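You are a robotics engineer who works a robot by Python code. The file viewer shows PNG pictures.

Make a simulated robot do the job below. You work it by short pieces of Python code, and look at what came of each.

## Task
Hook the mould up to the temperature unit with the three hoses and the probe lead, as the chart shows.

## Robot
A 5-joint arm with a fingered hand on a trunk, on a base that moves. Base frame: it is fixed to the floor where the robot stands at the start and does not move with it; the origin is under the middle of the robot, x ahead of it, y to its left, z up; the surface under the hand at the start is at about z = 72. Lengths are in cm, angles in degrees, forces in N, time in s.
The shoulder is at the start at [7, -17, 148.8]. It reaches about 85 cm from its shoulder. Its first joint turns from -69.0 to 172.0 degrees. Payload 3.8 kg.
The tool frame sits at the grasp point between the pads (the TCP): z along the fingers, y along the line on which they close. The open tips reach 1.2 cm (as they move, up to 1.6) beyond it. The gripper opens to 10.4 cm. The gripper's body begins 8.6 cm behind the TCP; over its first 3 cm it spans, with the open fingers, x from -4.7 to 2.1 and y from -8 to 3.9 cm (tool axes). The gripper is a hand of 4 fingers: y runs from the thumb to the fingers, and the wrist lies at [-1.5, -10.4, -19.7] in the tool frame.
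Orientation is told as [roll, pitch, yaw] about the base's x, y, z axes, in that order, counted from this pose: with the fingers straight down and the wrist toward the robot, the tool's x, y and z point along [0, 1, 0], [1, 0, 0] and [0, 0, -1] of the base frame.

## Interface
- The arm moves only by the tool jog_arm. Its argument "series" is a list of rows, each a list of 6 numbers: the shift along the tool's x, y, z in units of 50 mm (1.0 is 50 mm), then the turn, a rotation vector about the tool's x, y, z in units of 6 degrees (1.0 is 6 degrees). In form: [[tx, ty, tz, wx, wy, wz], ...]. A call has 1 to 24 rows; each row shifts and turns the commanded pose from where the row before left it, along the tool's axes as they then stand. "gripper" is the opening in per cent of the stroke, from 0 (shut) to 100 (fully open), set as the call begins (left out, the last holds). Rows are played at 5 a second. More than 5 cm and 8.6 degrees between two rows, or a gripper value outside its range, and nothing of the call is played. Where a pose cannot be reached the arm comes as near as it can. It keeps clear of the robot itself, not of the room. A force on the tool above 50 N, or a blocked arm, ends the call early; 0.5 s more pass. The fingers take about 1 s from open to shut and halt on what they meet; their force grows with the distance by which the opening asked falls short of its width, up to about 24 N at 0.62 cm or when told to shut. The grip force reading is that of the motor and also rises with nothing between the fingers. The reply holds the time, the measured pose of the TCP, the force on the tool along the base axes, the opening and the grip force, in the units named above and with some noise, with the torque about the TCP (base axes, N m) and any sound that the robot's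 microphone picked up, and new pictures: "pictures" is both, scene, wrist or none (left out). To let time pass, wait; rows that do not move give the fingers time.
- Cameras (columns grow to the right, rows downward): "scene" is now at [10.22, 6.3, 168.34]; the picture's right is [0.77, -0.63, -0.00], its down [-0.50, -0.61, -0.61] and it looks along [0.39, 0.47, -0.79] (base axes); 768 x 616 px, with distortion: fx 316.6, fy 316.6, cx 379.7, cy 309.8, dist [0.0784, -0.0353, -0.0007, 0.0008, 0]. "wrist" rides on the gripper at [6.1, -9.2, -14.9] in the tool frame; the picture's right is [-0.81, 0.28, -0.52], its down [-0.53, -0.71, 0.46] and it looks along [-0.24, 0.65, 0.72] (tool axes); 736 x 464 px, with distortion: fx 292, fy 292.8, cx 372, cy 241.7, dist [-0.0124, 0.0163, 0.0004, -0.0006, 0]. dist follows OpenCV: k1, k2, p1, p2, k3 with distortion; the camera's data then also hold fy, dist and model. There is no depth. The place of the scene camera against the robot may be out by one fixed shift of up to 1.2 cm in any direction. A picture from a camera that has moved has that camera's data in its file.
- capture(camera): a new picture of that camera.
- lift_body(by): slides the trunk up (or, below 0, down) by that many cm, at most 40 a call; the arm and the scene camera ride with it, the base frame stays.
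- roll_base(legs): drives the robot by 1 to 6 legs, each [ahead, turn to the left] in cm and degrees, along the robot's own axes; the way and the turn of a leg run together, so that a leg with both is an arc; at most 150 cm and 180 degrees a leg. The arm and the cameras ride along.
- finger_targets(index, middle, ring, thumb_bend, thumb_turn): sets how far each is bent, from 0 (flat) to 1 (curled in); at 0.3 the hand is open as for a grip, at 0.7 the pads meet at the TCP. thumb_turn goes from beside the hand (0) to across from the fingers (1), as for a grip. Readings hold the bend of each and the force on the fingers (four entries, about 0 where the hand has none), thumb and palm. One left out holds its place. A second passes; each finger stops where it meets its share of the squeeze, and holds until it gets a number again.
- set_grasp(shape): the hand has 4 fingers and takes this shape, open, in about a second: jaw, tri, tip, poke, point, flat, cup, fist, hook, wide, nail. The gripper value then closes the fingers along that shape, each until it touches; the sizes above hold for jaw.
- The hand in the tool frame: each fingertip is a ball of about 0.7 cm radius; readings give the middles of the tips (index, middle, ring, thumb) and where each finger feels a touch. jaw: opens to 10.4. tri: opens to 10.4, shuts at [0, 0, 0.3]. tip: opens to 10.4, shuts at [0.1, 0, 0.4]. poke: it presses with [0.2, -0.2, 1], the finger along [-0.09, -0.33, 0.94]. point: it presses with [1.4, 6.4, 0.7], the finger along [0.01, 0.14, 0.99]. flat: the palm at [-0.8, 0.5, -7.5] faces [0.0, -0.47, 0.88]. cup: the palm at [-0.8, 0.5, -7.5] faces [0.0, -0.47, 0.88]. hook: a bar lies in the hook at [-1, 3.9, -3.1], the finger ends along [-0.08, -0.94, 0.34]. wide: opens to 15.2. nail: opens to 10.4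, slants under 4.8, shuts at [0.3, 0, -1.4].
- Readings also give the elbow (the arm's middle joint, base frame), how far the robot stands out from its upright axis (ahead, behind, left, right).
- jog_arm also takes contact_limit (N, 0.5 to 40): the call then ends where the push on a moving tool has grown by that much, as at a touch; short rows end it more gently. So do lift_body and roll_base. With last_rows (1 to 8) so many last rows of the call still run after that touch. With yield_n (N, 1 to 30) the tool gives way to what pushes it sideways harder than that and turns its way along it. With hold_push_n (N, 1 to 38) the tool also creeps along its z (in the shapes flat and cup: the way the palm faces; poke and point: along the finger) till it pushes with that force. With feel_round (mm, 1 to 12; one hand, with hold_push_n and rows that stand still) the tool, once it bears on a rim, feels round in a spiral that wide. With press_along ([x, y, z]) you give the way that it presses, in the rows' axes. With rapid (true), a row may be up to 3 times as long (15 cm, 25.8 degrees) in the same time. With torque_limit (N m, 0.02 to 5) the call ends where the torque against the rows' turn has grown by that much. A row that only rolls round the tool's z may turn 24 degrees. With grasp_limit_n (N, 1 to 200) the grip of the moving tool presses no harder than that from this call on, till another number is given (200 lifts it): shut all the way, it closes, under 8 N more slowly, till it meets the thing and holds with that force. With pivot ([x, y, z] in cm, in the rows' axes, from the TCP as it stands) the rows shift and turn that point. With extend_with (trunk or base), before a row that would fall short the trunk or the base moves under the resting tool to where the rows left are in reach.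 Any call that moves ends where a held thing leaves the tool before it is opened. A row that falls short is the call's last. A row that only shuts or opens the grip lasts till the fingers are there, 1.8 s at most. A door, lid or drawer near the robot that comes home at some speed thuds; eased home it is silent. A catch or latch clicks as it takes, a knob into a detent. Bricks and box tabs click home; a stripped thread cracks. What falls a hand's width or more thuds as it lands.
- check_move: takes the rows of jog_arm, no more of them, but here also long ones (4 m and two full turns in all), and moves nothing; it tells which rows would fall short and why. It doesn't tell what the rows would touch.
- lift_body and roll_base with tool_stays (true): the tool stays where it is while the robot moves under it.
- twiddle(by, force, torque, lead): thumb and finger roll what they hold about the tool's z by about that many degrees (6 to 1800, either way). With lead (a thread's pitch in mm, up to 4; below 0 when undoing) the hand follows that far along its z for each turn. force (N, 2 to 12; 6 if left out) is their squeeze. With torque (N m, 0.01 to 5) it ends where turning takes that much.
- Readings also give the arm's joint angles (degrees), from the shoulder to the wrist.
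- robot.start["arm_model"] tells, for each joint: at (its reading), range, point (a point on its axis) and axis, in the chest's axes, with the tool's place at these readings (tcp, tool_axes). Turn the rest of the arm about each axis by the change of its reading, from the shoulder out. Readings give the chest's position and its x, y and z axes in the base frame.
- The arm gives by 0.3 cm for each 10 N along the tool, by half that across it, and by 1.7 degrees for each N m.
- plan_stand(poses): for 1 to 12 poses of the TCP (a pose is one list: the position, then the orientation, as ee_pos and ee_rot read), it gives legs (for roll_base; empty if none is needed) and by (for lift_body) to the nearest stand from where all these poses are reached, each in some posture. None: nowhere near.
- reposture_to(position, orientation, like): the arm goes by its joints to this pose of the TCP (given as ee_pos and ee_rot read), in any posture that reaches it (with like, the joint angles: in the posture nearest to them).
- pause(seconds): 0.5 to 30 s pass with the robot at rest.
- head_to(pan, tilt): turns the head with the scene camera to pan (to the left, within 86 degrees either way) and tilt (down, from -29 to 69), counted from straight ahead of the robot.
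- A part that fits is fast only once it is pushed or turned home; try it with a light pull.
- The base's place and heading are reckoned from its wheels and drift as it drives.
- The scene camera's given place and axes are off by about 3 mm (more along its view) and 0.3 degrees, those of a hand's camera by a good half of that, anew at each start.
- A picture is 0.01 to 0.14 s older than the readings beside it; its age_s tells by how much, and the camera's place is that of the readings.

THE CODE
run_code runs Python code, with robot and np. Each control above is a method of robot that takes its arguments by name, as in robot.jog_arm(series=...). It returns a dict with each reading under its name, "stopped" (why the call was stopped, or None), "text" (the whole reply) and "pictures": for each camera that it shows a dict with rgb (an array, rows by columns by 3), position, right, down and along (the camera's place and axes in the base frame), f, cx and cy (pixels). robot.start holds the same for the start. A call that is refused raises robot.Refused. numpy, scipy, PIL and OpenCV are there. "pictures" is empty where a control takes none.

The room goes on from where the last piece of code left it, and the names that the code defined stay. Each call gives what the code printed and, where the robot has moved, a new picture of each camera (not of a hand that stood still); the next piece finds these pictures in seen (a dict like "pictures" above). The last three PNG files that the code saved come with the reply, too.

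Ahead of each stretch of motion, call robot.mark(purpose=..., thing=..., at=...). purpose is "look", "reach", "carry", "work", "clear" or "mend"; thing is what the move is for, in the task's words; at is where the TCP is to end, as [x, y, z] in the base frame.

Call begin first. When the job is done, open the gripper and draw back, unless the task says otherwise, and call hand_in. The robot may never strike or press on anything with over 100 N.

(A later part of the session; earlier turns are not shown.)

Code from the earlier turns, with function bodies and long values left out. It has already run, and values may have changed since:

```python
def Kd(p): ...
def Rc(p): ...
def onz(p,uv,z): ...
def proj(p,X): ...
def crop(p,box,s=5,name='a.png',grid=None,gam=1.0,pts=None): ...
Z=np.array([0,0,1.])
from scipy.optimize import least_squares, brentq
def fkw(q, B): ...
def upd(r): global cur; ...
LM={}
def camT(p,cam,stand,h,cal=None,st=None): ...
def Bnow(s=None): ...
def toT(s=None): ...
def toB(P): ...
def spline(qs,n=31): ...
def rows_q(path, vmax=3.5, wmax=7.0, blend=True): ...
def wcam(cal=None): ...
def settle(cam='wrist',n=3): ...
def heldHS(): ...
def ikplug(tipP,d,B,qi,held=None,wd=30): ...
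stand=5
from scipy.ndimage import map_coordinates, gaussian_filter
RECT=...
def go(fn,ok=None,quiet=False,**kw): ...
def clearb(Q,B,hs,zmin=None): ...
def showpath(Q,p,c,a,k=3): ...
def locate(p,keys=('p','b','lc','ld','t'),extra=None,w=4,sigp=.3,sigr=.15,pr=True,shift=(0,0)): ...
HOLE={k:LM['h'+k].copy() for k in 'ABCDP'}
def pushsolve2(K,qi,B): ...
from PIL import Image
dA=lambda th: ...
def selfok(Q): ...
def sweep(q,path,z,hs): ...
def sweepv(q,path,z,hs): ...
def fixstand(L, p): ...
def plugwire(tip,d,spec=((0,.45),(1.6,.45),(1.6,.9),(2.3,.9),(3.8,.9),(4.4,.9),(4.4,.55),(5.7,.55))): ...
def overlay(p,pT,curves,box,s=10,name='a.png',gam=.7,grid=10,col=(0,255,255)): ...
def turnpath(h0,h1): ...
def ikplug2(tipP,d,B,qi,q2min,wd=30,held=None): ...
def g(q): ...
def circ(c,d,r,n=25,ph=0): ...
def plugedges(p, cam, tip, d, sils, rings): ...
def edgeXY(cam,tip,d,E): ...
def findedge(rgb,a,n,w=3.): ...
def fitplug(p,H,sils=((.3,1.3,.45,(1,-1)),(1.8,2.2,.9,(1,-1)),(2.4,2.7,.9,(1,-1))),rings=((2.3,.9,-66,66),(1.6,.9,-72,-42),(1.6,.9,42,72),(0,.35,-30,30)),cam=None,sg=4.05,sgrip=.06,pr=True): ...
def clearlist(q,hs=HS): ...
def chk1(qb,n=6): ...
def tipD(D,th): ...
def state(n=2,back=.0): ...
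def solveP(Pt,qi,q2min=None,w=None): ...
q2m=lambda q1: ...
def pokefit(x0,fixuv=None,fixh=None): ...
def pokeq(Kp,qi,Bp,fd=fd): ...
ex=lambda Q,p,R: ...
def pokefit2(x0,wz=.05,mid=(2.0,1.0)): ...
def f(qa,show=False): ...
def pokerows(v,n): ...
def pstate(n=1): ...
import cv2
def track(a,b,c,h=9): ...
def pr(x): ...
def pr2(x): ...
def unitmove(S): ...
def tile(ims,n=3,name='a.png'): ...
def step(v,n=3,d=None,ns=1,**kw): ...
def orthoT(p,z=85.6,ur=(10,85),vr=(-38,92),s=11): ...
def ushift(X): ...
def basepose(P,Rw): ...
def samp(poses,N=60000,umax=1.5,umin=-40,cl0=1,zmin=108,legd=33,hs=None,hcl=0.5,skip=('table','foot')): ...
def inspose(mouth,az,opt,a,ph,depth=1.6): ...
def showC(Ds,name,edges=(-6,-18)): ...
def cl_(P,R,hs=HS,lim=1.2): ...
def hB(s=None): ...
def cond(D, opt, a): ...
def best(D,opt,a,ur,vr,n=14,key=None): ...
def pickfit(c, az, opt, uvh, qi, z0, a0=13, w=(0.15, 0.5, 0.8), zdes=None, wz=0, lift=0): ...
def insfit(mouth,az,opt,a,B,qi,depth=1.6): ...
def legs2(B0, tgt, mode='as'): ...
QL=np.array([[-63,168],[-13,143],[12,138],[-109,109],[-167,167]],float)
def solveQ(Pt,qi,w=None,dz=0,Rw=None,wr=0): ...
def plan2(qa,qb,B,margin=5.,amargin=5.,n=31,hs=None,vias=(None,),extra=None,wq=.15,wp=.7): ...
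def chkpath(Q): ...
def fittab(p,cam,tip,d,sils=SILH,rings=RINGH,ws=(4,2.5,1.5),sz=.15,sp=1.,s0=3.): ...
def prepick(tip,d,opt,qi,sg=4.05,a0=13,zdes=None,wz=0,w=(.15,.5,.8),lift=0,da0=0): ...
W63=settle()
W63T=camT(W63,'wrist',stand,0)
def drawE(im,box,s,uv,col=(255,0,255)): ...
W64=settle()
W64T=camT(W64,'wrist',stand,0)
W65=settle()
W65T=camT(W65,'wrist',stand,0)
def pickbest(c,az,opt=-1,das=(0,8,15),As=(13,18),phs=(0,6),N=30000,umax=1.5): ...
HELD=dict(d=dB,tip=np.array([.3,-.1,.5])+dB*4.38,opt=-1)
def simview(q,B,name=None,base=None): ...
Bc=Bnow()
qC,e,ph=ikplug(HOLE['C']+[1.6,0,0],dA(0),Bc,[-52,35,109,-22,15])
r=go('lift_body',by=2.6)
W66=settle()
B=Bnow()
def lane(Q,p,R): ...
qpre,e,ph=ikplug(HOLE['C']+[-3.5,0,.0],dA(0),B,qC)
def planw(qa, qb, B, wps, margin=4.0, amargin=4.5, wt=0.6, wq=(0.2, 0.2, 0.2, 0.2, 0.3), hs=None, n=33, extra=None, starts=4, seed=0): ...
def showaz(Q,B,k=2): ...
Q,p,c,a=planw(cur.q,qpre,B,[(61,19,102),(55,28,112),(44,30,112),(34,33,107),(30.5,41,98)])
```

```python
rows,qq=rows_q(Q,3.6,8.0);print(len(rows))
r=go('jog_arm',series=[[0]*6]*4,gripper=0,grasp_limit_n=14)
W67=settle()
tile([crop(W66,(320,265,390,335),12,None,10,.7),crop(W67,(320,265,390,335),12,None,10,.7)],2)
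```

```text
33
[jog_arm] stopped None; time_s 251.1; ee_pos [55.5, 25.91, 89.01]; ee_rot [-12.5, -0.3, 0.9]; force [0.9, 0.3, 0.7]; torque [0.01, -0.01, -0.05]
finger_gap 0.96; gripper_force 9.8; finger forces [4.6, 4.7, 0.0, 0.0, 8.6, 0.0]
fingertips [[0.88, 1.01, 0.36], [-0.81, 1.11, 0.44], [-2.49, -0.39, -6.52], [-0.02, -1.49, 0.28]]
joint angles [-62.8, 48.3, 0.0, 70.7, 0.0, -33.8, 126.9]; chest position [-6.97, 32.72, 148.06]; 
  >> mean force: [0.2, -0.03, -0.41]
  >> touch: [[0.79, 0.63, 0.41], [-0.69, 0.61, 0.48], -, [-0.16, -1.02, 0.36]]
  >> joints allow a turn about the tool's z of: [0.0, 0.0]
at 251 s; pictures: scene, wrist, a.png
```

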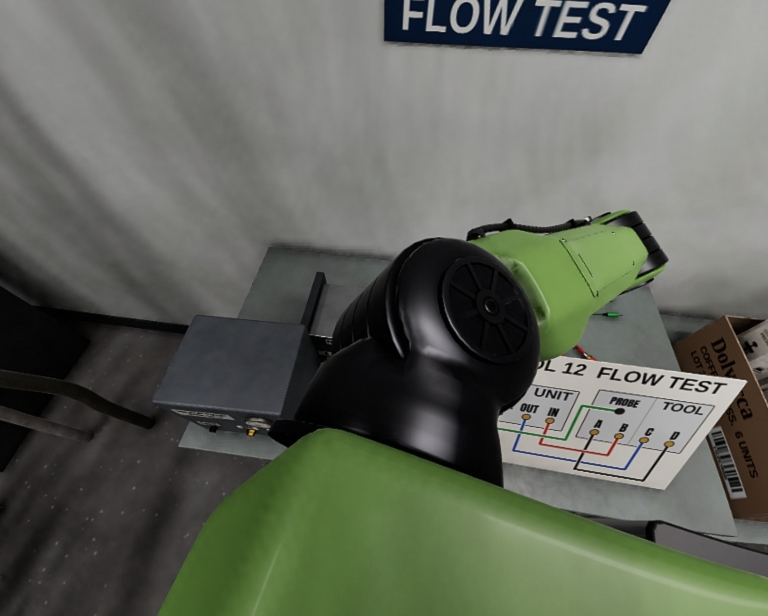

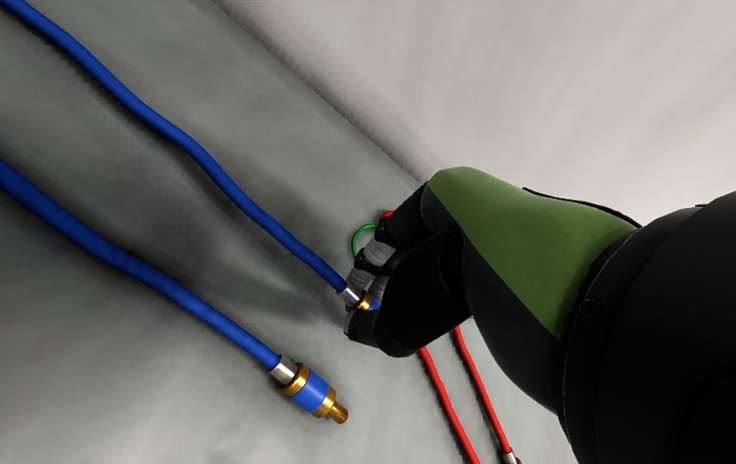

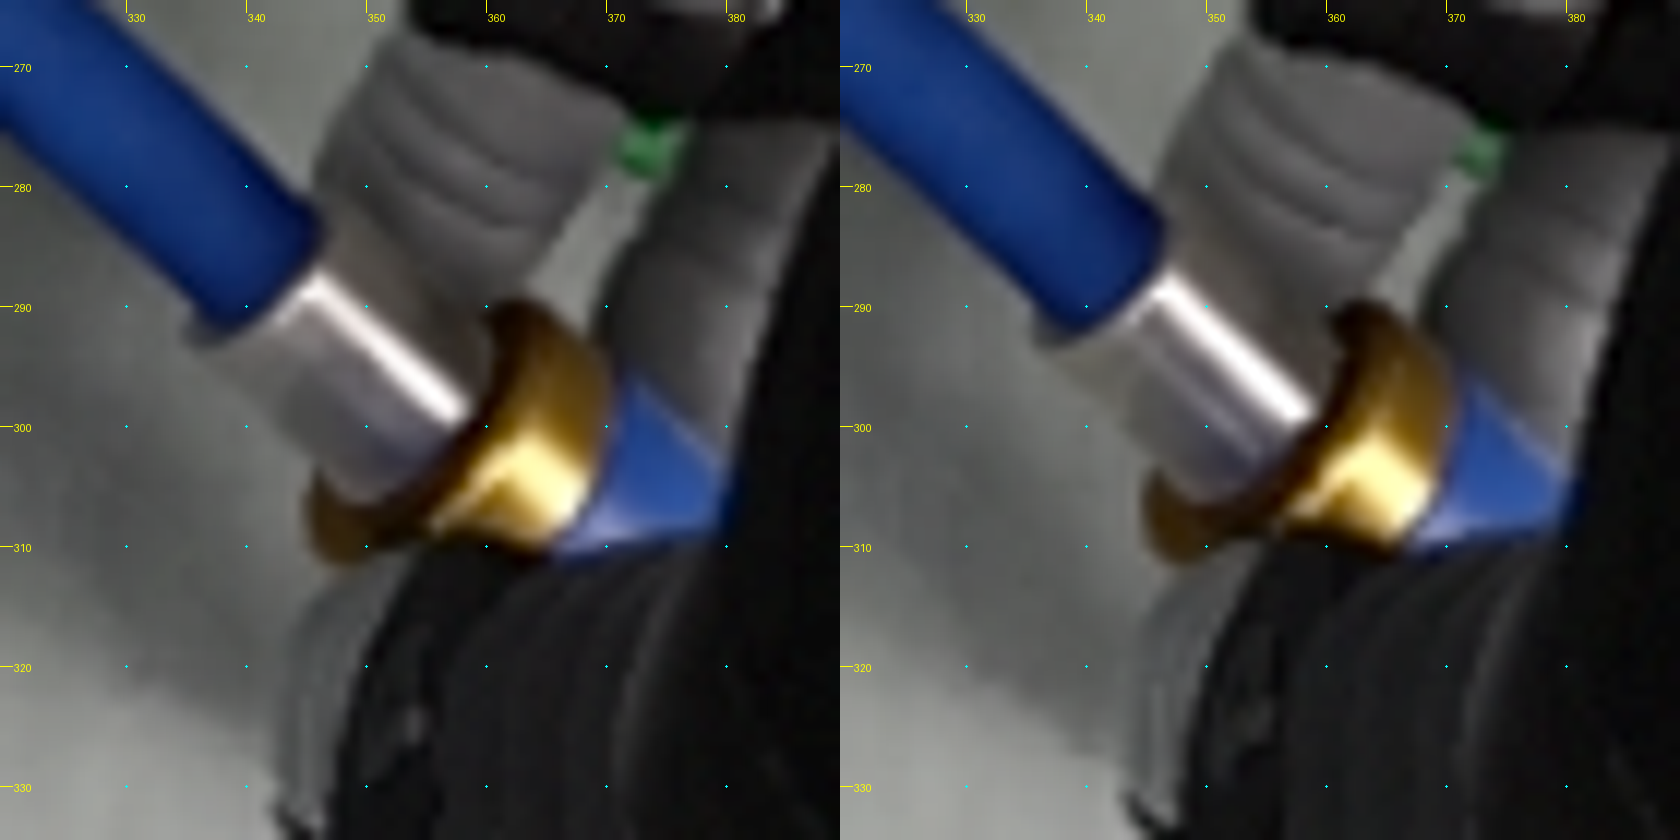

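```python
k=19
r=go('jog_arm',series=rows[:k],quiet=True);print(cur.q-qq[k],Bnow(),r['force'],r['finger_gap'])
assert np.abs(cur.q-qq[k]).max()<4
r=go('jog_arm',series=rows[k:]);print(cur.q-qq[-1],Bnow(),toT()[0])
W68=settle();W68T=camT(W68,'wrist',stand,0)
cv=[np.array([LM[n] for n in list(nm)+[nm[0]]]) for k_,(nm,sg) in RECT.items()]+[circ(h,dA(0),.9) for h in HOLE.values()]
i1=overlay(W68,W68T,cv,(340,290,540,464),5,None,grid=20)
tile([i1,crop(W68,(320,265,390,335),12,None,10,.7)],2)
```

```text
[-0.59  0.25  0.09  0.35  0.31] [  1.09  34.76 148.06  79.51] [-0.2, 0.2, -0.4] 1.01
[jog_arm] stopped None; time_s 258.8; ee_pos [20.29, 50.97, 89.79]; ee_rot [-12.4, 5.7, 107.4]; force [0.6, 0.5, -0.9]; torque [0.04, 0.0, 0.02]
finger_gap 0.96; gripper_force 9.7; finger forces [4.7, 4.5, 0.1, 0.1, 8.8, 0.0]
fingertips [[0.88, 0.8, 0.4], [-0.9, 1.08, 0.45], [-2.49, -0.39, -6.52], [-0.07, -1.51, 0.27]]
joint angles [-51.7, 24.6, 0.0, 113.8, 0.0, -29.4, 5.0]; chest position [-6.97, 32.72, 148.06]; 
  >> touch: [[0.79, 0.49, 0.42], [-0.81, 0.53, 0.48], -, [-0.16, -0.94, 0.4]]
  >> joints allow a turn about the tool's z of: [0.0, 0.0]
[-0.16 -0.24 -0.12  0.41 -0.29] [  1.03  34.73 148.06  79.51] [31.85 45.97 89.79]
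at 259 s; pictures: scene, wrist, a.png
```

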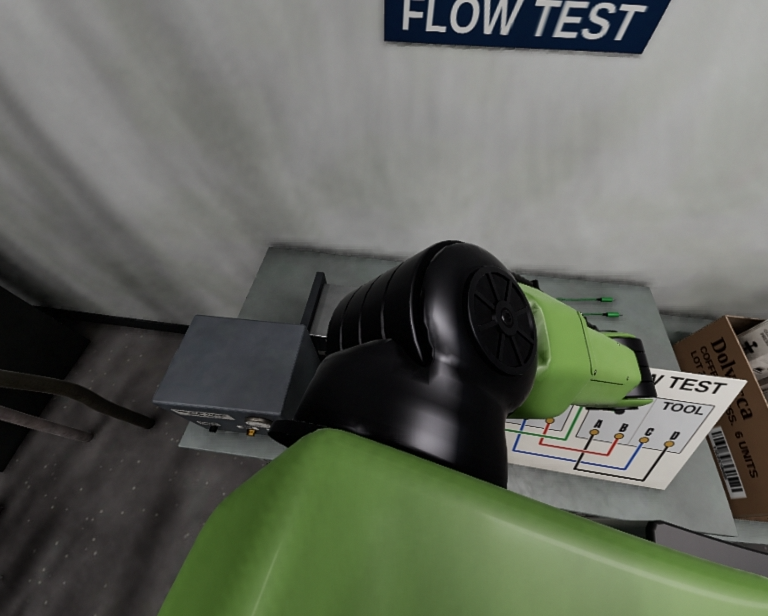

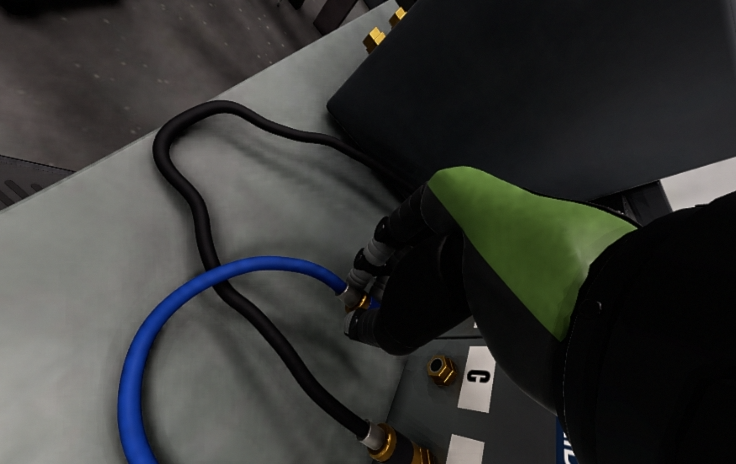

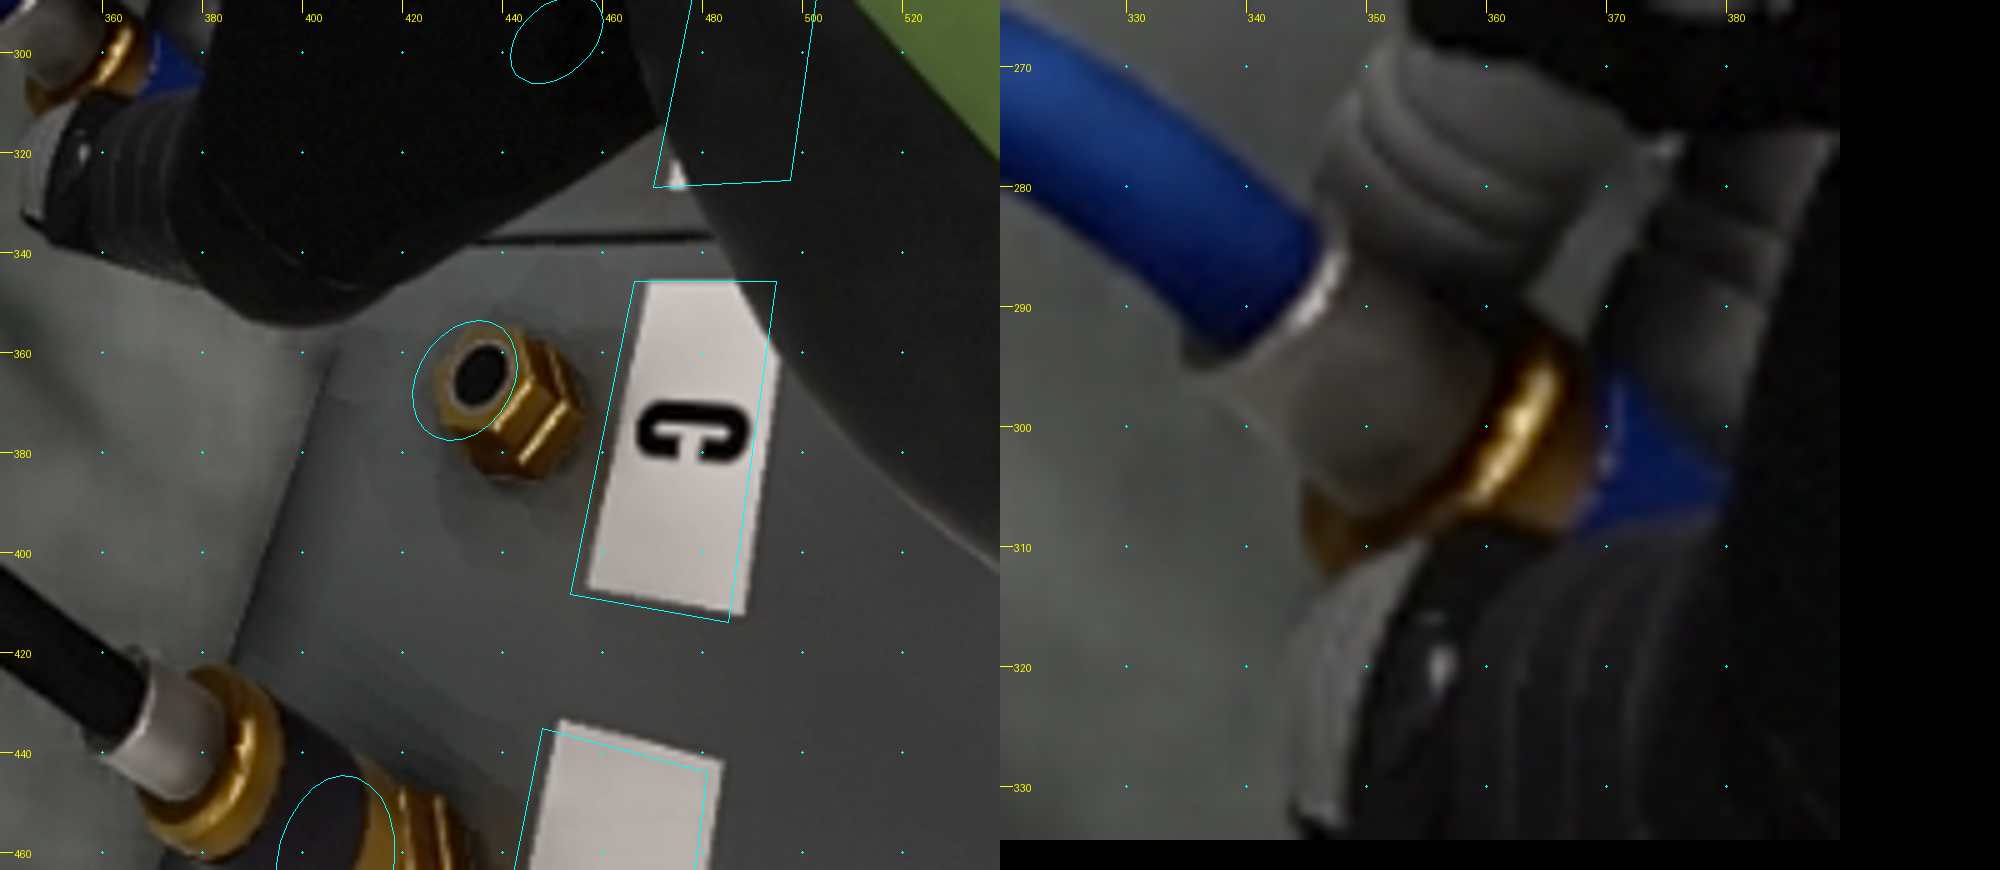

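```python
W68=settle(n=8);W68T=camT(W68,'wrist',stand,0)
crop(W63,(258,345,358,435),10,'a.png',10,.7)
tile([crop(p_,(328,275,384,318),16,None,5,.55) for p_ in(W64,W65,W67,W68)],2,'b.png')
```

```text
at 259 s; pictures: a.png, b.png
```

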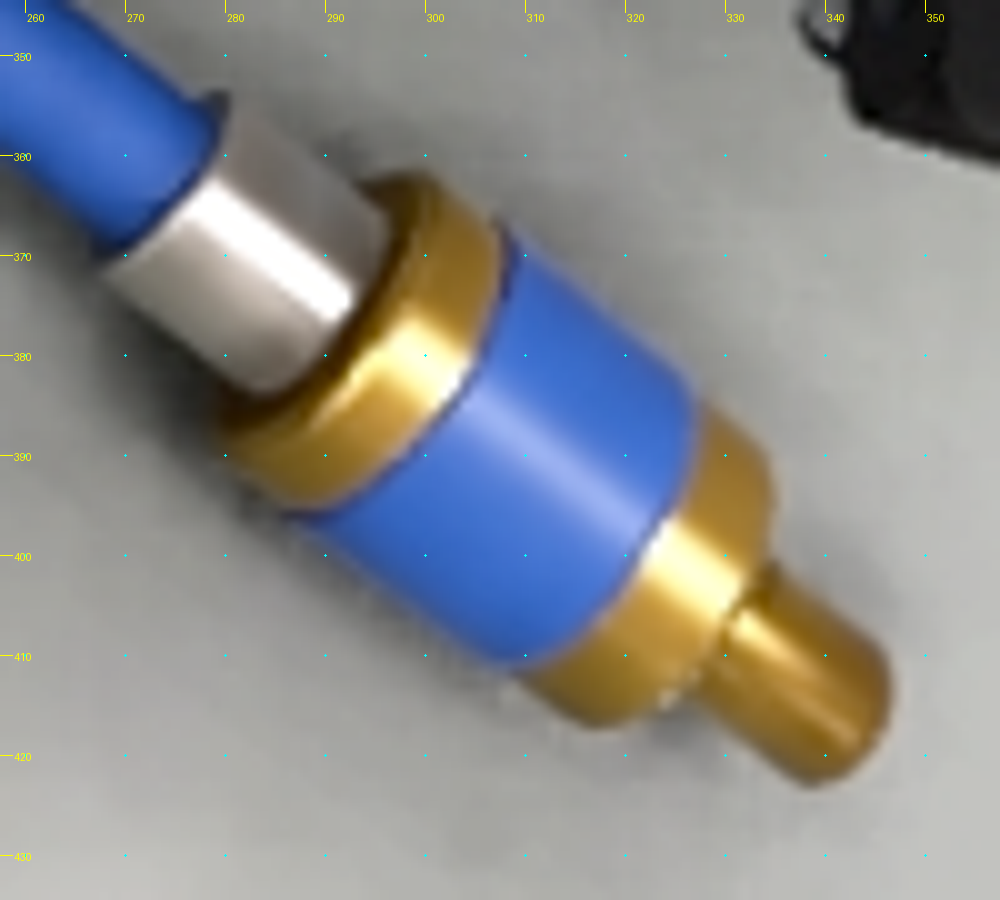

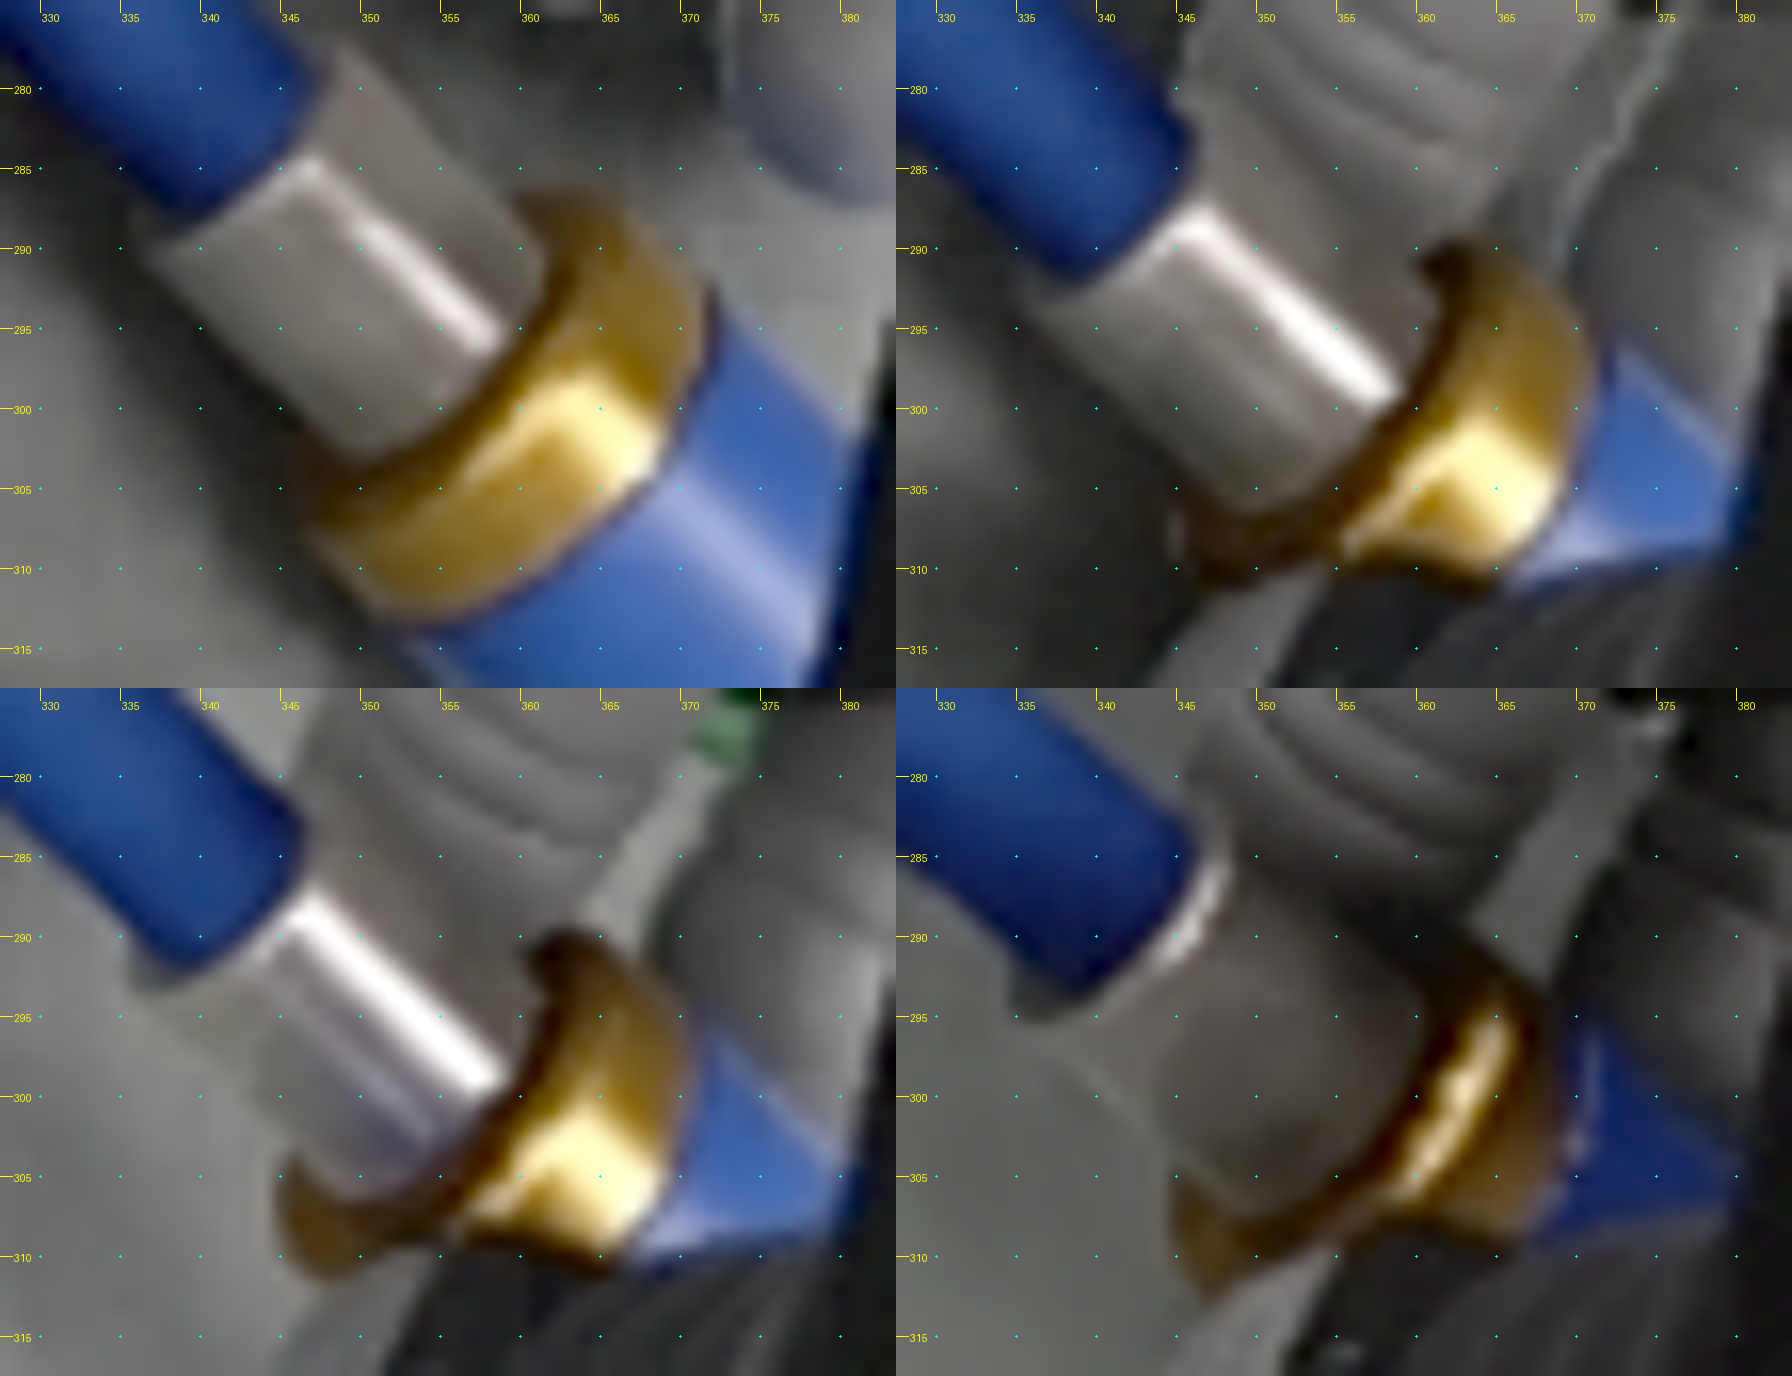

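```python
from PIL import ImageDraw
def chroma(rgb):
    x=rgb.astype(float);g_=(x[...,0]+x[...,1]+x[...,2])
    return (x[...,2]-x[...,0]),g_
def rays(cam,box,ss=3):
    xs=np.arange(box[0]*ss,box[2]*ss)/ss-.5+.5/ss;ys=np.arange(box[1]*ss,box[3]*ss)/ss-.5+.5/ss
    U_,V_=np.meshgrid(xs,ys);K,dd=Kd(cam);n=cv2.undistortPoints(np.stack([U_,V_],-1).reshape(-1,1,2),K,dd).reshape(-1,2)
    D=np.c_[n,np.ones(len(n))]@Rc(cam).T;return (D/np.linalg.norm(D,axis=1)[:,None]).reshape(*U_.shape,3)
def cast(o,D,tip,d,segs):
    # segs (s0,s1,r,cls); returns class map of the nearest hit
    oc=o-tip;so=-(oc@d);sd=-(D@d);op=oc+so*d;Dp=D+sd[...,None]*d;A=(Dp**2).sum(-1);b=Dp@op;best=np.full(A.shape,1e9);cl=np.full(A.shape,-1)
    for i,(s0,s1,r,c) in enumerate(segs):
        disc=b*b-A*(op@op-r*r);ok=disc>0;sq=np.sqrt(np.clip(disc,0,None));t0=(-b-sq)/A;t1=(-b+sq)/A
        ta=(s0-so)/sd;tb=(s1-so)/sd;lo=np.maximum(t0,np.minimum(ta,tb));hi=np.minimum(t1,np.maximum(ta,tb));h=ok&(lo<hi)&(lo<best)
        best[h]=lo[h];cl[h]=c
    return cl
def segsH(g): return [(0.1,1.6,.45,1),(0,.1,.37,1),(1.6,g[0],g[4],1),(g[0],g[1],g[5],0),(g[1],g[2],g[4],1),(g[2],g[3],g[6],2),(g[3],g[3]+.7,g[7],0)]
GH=np.array([2.3,3.8,4.35,5.62,.9,.92,.56,.43])
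def classimg(rgb,box,k=(.30,.33)):
    x=rgb[box[1]:box[3],box[0]:box[2]].astype(float);c=(x[...,2]-x[...,0])/(x[...,2]+x[...,0]+14)
    return np.clip(c/k[0],0,1),np.clip(-(c+.04)/k[1],0,1)
def render(cam,D,tip,d,segs,ss=3,sig=.75):
    cl=cast(cam['position'],D,tip,d,segs);h,w=cl.shape
    return [gaussian_filter((cl==c).astype(float),sig*ss).reshape(h//ss,ss,w//ss,ss).mean((1,3)) for c in(0,1)]
def polymask(box,polys):
    m=Image.new('L',(box[2]-box[0],box[3]-box[1]),1);dr=ImageDraw.Draw(m)
    for p in polys: dr.polygon([(x-box[0],y-box[1]) for x,y in p],fill=0)
    return np.array(m)>0
def synfit(p,cam,tip,d,box,polys=(),g=GH,fitg=False,sg=4.05,sdepth=.05,spitch=5.,k=(.30,.33),show=None,segs=segsH,ss=4,up=None,pr=True):
    D=rays(cam,box,ss);ob=classimg(p['rgb'],box,k);m=polymask(box,polys)
    g0=tip-d*sg;ray_=g0-cam['position'];ray_/=np.linalg.norm(ray_);e1=np.cross(d,ray_);e1/=np.linalg.norm(e1);e2=np.cross(e1,d)
    if up is not None: e2=up-d*(up@d);e2/=np.linalg.norm(e2);e1=np.cross(d,e2)
    def mk(x):
        dd=d+np.radians(x[3])*e1+np.radians(x[4])*e2;dd/=np.linalg.norm(dd);return g0+x[0]*d+x[1]*e1+x[2]*(ray_ if up is None else e2)+dd*sg,dd
    # hose only near the ferrule
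    def f(x):
        gg=g+x[5:] if fitg else g;t,dd=mk(x);rr=render(cam,D,t,dd,segs(gg),ss)
        return np.r_[((rr[0]-ob[0])*m).ravel()/.35,((rr[1]-ob[1])*m).ravel()/.35,x[2]/sdepth*3,x[4]/spitch*3,x[5:]/.1]
    n=5+(len(g) if fitg else 0);x=np.zeros(n);h=np.r_[.03,.03,.1,1.,1.5,np.full(n-5,.02)]
    for it in range(7):
        f0=f(x);J=np.array([(f(x+h*e)-f(x-h*e))/(2*h@e) for e in np.eye(n)]).T;dx=-np.linalg.lstsq(J,f0,rcond=None)[0];x=x+dx*(1 if it<4 else .6)
    t,dd=mk(x);C=np.linalg.inv(J.T@J)
    if pr: print('x',x[:5].round(2),'+-',np.sqrt(np.diag(C))[:5].round(2),'g',(g+x[5:]).round(2) if fitg else '','cost %.0f'%(f0@f0),'tip',t.round(2),'d',dd.round(3))
    if show is not None:
        rr=render(cam,D,t,dd,segs(g+x[5:] if fitg else g),ss);mkim=lambda a,b:Image.fromarray((np.stack([b,.7*b+.2*(~m),a],-1).clip(0,1)*255).astype(np.uint8)).resize((m.shape[1]*8,m.shape[0]*8),Image.BICUBIC)
        show+= [mkim(*ob),mkim(*rr),Image.fromarray((128+127*np.stack([(ob[1]-rr[1])*m,0*m,(ob[0]-rr[0])*m],-1)).clip(0,255).astype(np.uint8)).resize((m.shape[1]*8,m.shape[0]*8),Image.NEAREST)]
    return t,dd,(g+x[5:] if fitg else g)
sh=[]
t_=onz(W63T,(341.5,415),86.0);f_=onz(W63T,(273.5,362.5),86.0);d_=(t_-f_)/np.linalg.norm(t_-f_)
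t1_,d1_,GH2=synfit(W63,W63T,t_,d_,(262,348,352,428),[[(262,348),(276,348),(262,366)]],fitg=True,sdepth=.003,spitch=.02,show=sh,up=Z)
tile(sh,3)
```

```text
x [ 0.08  0.01 -0.    0.51  0.  ] +- [0.01 0.   0.   0.09 0.01] g [2.33 3.92 4.51 5.69 0.87 0.94 0.54 0.45] cost 690 tip [54.15 11.24 86.  ] d [-0.35 -0.94  0.  ]
at 259 s; pictures: none, as the robot has not moved
```

```python
print(len(sh),[i.size for i in sh])
GH=GH2.copy();wc=wcam()
P64=W64T['position'];
def toolcam(p,pT):
    # rotation and position of the tool in the table frame for this picture
    R=Rc(pT)@Rc(wc).T;return pT['position']-R@wc['position'],R
sh=[];box=(330,272,384,316)
P_,R_=toolcam(W64,W64T);up64=R_.T@Z;d64=R_.T@dA(-110.6);rear=np.array([.43,.18,.5])
hosecut=[[(330,272),(345,272),(330,286)]]
t64,d64f,_=synfit(W64,wc,rear+4.45*d64,d64,box,hosecut+[[(384,285),(378,300),(376,316),(384,316)],[(372,272),(384,272),(384,290),(372,290)]],g=GH,sdepth=.003,spitch=.02,show=sh,up=up64)
print('az in W64',np.degrees(np.arctan2(*(R_@d64f)[[1,0]])))
hosecut=[[(330,272),(346,272),(346,277),(330,291)]]
thumb=lambda dy:[[(350,316),(349,310+dy),(356,306.5+dy),(366,308+dy),(378,306+dy),(378,285),(384,285),(384,316)]]
P_,R_=toolcam(W65,W65T);up65=R_.T@Z
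t65,d65,_=synfit(W65,wc,t64+[0,-.2,0],d64f,box,hosecut+thumb(1),g=GH,sdepth=.003,spitch=.02,show=sh,up=up65)
t67,d67,_=synfit(W67,wc,t65,d65,box,hosecut+thumb(0)+[[(368,272),(378,272),(378,283),(368,283)]],g=GH,show=sh,spitch=10)
t68,d68,_=synfit(W68,wc,t65,d65,box,hosecut+thumb(-1),g=GH,show=sh,spitch=10)
tile(sh,3,'b.png')
```

```text
3 [(720, 640), (720, 640), (720, 640)]
x [0.03 0.01 0.   0.9  0.  ] +- [0.   0.01 0.   0.35 0.01] g  cost 240 tip [-3.89 -0.5   1.48] d [-0.96 -0.15  0.22]
az in W64 -111.50373422682067
x [ 0.03 -0.05  0.   -2.84  0.  ] +- [0.01 0.01 0.   0.4  0.01] g  cost 255 tip [-3.95 -0.45  1.49] d [-0.97 -0.1   0.22]
x [ 0.08 -0.02  0.01 -0.44 -4.51] +- [0.01 0.01 0.02 0.35 0.74] g  cost 222 tip [-4.05 -0.68  1.28] d [-0.98 -0.15  0.16]
x [ 0.05 -0.07  0.02  0.39 -3.13] +- [0.01 0.01 0.02 0.34 0.73] g  cost 399 tip [-4.02 -0.61  1.36] d [-0.98 -0.13  0.17]
at 259 s; pictures: b.png
```

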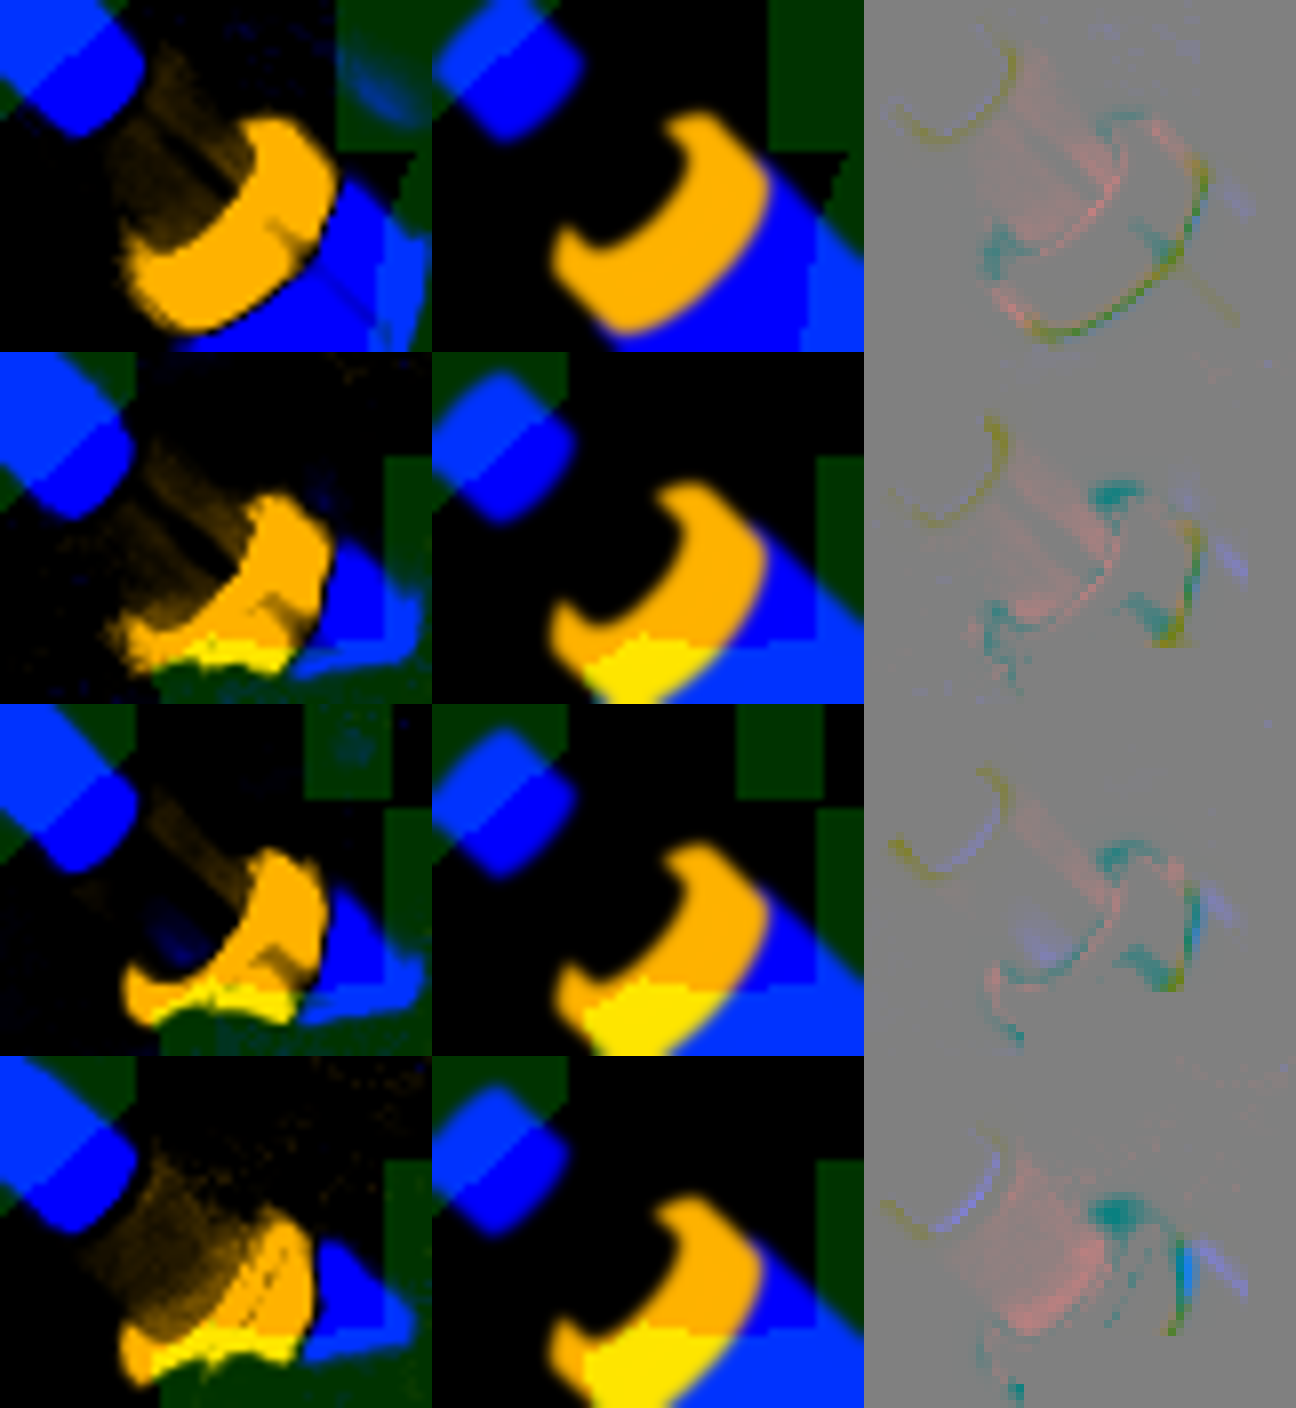

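```python
def patchshift(a,b,c,h=4,ch=None):
    A=a['rgb'].astype(float);B_=b['rgb'].astype(float)
    f_=(lambda x:np.sqrt(x.mean(2))) if ch is None else ch
    A=f_(A);B_=f_(B_);ys,xs=np.mgrid[-h:h+1,-h:h+1];T=map_coordinates(A,[ys+c[1],xs+c[0]],order=3);T=(T-T.mean())/T.std()
    def f(x):
        I=map_coordinates(B_[int(c[1])-12:int(c[1])+13,int(c[0])-12:int(c[0])+13],[ys+c[1]-int(c[1])+12+x[1],xs+c[0]-int(c[0])+12+x[0]],order=3);return ((I-I.mean())/I.std()-T).ravel()
    s=least_squares(f,[.1,.1],diff_step=None,x_scale=1);return s.x.round(2),round(np.sqrt((s.fun**2).mean()),2)
blu=lambda x:(x[...,2]-x[...,0])/(x[...,2]+x[...,0]+14)
for nm_,a_,b_ in(('65-66',W65,W66),('66-67',W66,W67),('67-68',W67,W68)):
    print(nm_,'hose end',patchshift(a_,b_,(342,287),6,blu),'ring',patchshift(a_,b_,(371,300),4,blu),'corner',patchshift(a_,b_,(348,306),4,blu),'index',patchshift(a_,b_,(360,270),6),'thumb',patchshift(a_,b_,(349,332),6))
def holecen(p,uv,r=8):
    g_=p['rgb'].astype(float).mean(2);x0,y0=int(round(uv[0])),int(round(uv[1]));sub=g_[y0-r:y0+r+1,x0-r:x0+r+1]
    ang=np.linspace(0,2*np.pi,36,endpoint=False);rs=np.arange(0,r,.1);E=[]
    for a in ang:
        I=map_coordinates(g_,[uv[1]+rs*np.sin(a),uv[0]+rs*np.cos(a)],order=3);gr=np.gradient(I);k=np.argmax(gr*(rs>2)*(I<I[:10].mean()+.75*(I.max()-I[:10].mean())));E.append([uv[0]+rs[k]*np.cos(a),uv[1]+rs[k]*np.sin(a)])
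    el=cv2.fitEllipse(np.array(E,np.float32));return el
el=holecen(W68,(435.6,364.6));print(el)
L68=locate(W68,('lc','ld'),extra={'HC':el[0]},w=5);print(L68['obs'],proj(L68,HOLE['C']))
cv=[np.array([LM[n] for n in list(nm)+[nm[0]]]) for k_,(nm,sg) in RECT.items()]+[circ(HOLE['C'],dA(0),.45)]
overlay(W68,L68,cv,(410,335,510,464),8,'a.png',grid=10)
```

```text
65-66 hose end (array([-0.13, -0.06]), 0.11) ring (array([-0.33, -0.14]), 0.08) corner (array([-0.54,  0.47]), 0.4) index (array([0.21, 0.09]), 0.13) thumb (array([ 0.08, -0.16]), 0.25)
66-67 hose end (array([0.63, 0.38]), 0.11) ring (array([0.12, 0.42]), 0.04) corner (array([-0.21, -0.24]), 0.13) index (array([0.45, 0.45]), 0.14) thumb (array([ 0.83, -0.74]), 0.11)
67-68 hose end (array([-0.32,  0.82]), 0.19) ring (array([-0.61,  2.25]), 0.27) corner (array([-0.24,  0.57]), 0.37) index (array([-0.43,  0.18]), 0.28) thumb (array([0.4 , 0.53]), 0.38)
((436.0753479003906, 364.89971923828125), (11.24376392364502, 12.82489013671875), 30.188892364501953)
locate 7 shift [-0.37 -0.24  0.08 -0.15  0.02  0.08] rms 0.17 TCP [31.67 45.61 89.85]
{'lcTL': (497.55, 345.66), 'lcTR': (488.09, 412.35), 'lcBR': (456.68, 406.99), 'lcBL': (469.45, 345.72), 'ldTL': (484.18, 441.97), 'ldBL': (451.28, 433.32), 'HC': (436.0753479003906, 364.89971923828125)} [435.7 364.7]
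at 259 s; pictures: a.png
```

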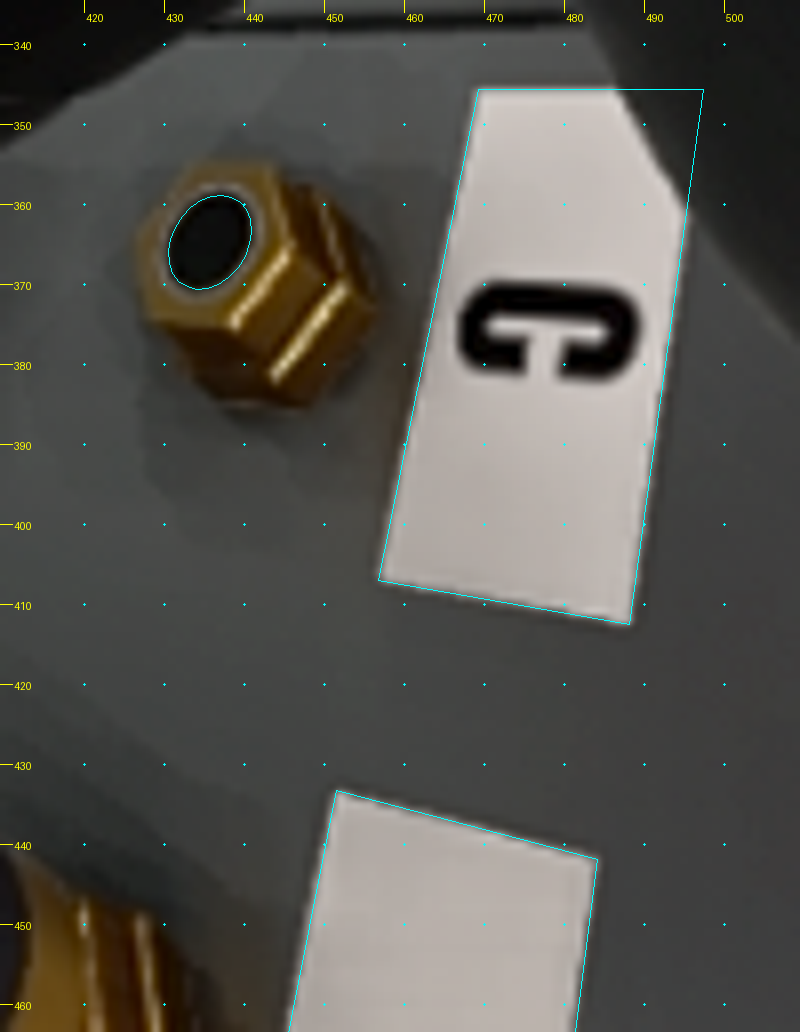

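```python
def silcurves(cam,tip,d,g=None):
    g=GH if g is None else g;cv=[]
    for s0,s1,r in((g[0],g[1],g[5]-.02),(g[1],g[2],g[4]+.02),(g[2],g[3],g[6]+.01),(g[3],g[3]+.4,g[7])):
        for sg in(1,-1):
            o=cam['position'];pts=[]
            for s in(s0,s1):
                c=tip-d*s;w=o-c;w=w-d*(w@d);L=np.linalg.norm(w);w/=L;e=np.cross(d,w);al=np.arccos(r/L)*sg;pts.append(c+r*(np.cos(al)*w+np.sin(al)*e))
            cv.append(np.array(pts))
    for s,r in((g[1],g[5]-.03),(g[2],g[6]+.01),(g[3],g[7]),(g[3],g[6])):
        c=tip-d*s;w=cam['position']-c;w=w-d*(w@d);w/=np.linalg.norm(w);e=np.cross(d,w);al=np.radians(np.linspace(-88,88,25));cv.append(c+r*(np.outer(np.cos(al),w)+np.outer(np.sin(al),e)))
    return cv
def stretch(p,box,lo=1,hi=90):
    q=dict(p);x=p['rgb'].astype(float)**.6;s=x[box[1]:box[3],box[0]:box[2]];a,b=np.percentile(s,lo),np.percentile(s,hi);q['rgb']=(np.clip((x-a)/(b-a),0,1)*255).astype(np.uint8);return q
def hyp(t0,d0,dyaw,dpitch,sh=(0,0,0),s=3.3):
    c=t0-d0*s+np.array(sh);d=d0+np.radians(dyaw)*np.array([0,1,0])+np.radians(dpitch)*np.array([.22,0,.97]);d/=np.linalg.norm(d);return c+d*s,d
box=(328,277,384,316);ims=[]
ims.append(overlay(stretch(W64,box),wc,silcurves(wc,t64,d64f),box,16,None,1,5))
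ims.append(overlay(stretch(W65,box),wc,silcurves(wc,t65,d65),box,16,None,1,5))
ims.append(overlay(stretch(W67,box),wc,silcurves(wc,t65,d65),box,16,None,1,5))
ims.append(crop(stretch(W68,box),box,16,None,5))
for dy in(0,3.5):
    h_=hyp(t65,d65,dy,0,(-.02,0,0));print(h_);ims.append(overlay(stretch(W68,box),wc,silcurves(wc,*h_),box,16,None,1,5))
tile(ims,2,'c.png')
```

```text
(array([-3.97, -0.45,  1.49]), array([-0.97, -0.1 ,  0.22]))
(array([-3.99, -0.25,  1.49]), array([-0.97, -0.04,  0.22]))
at 259 s; pictures: c.png
```

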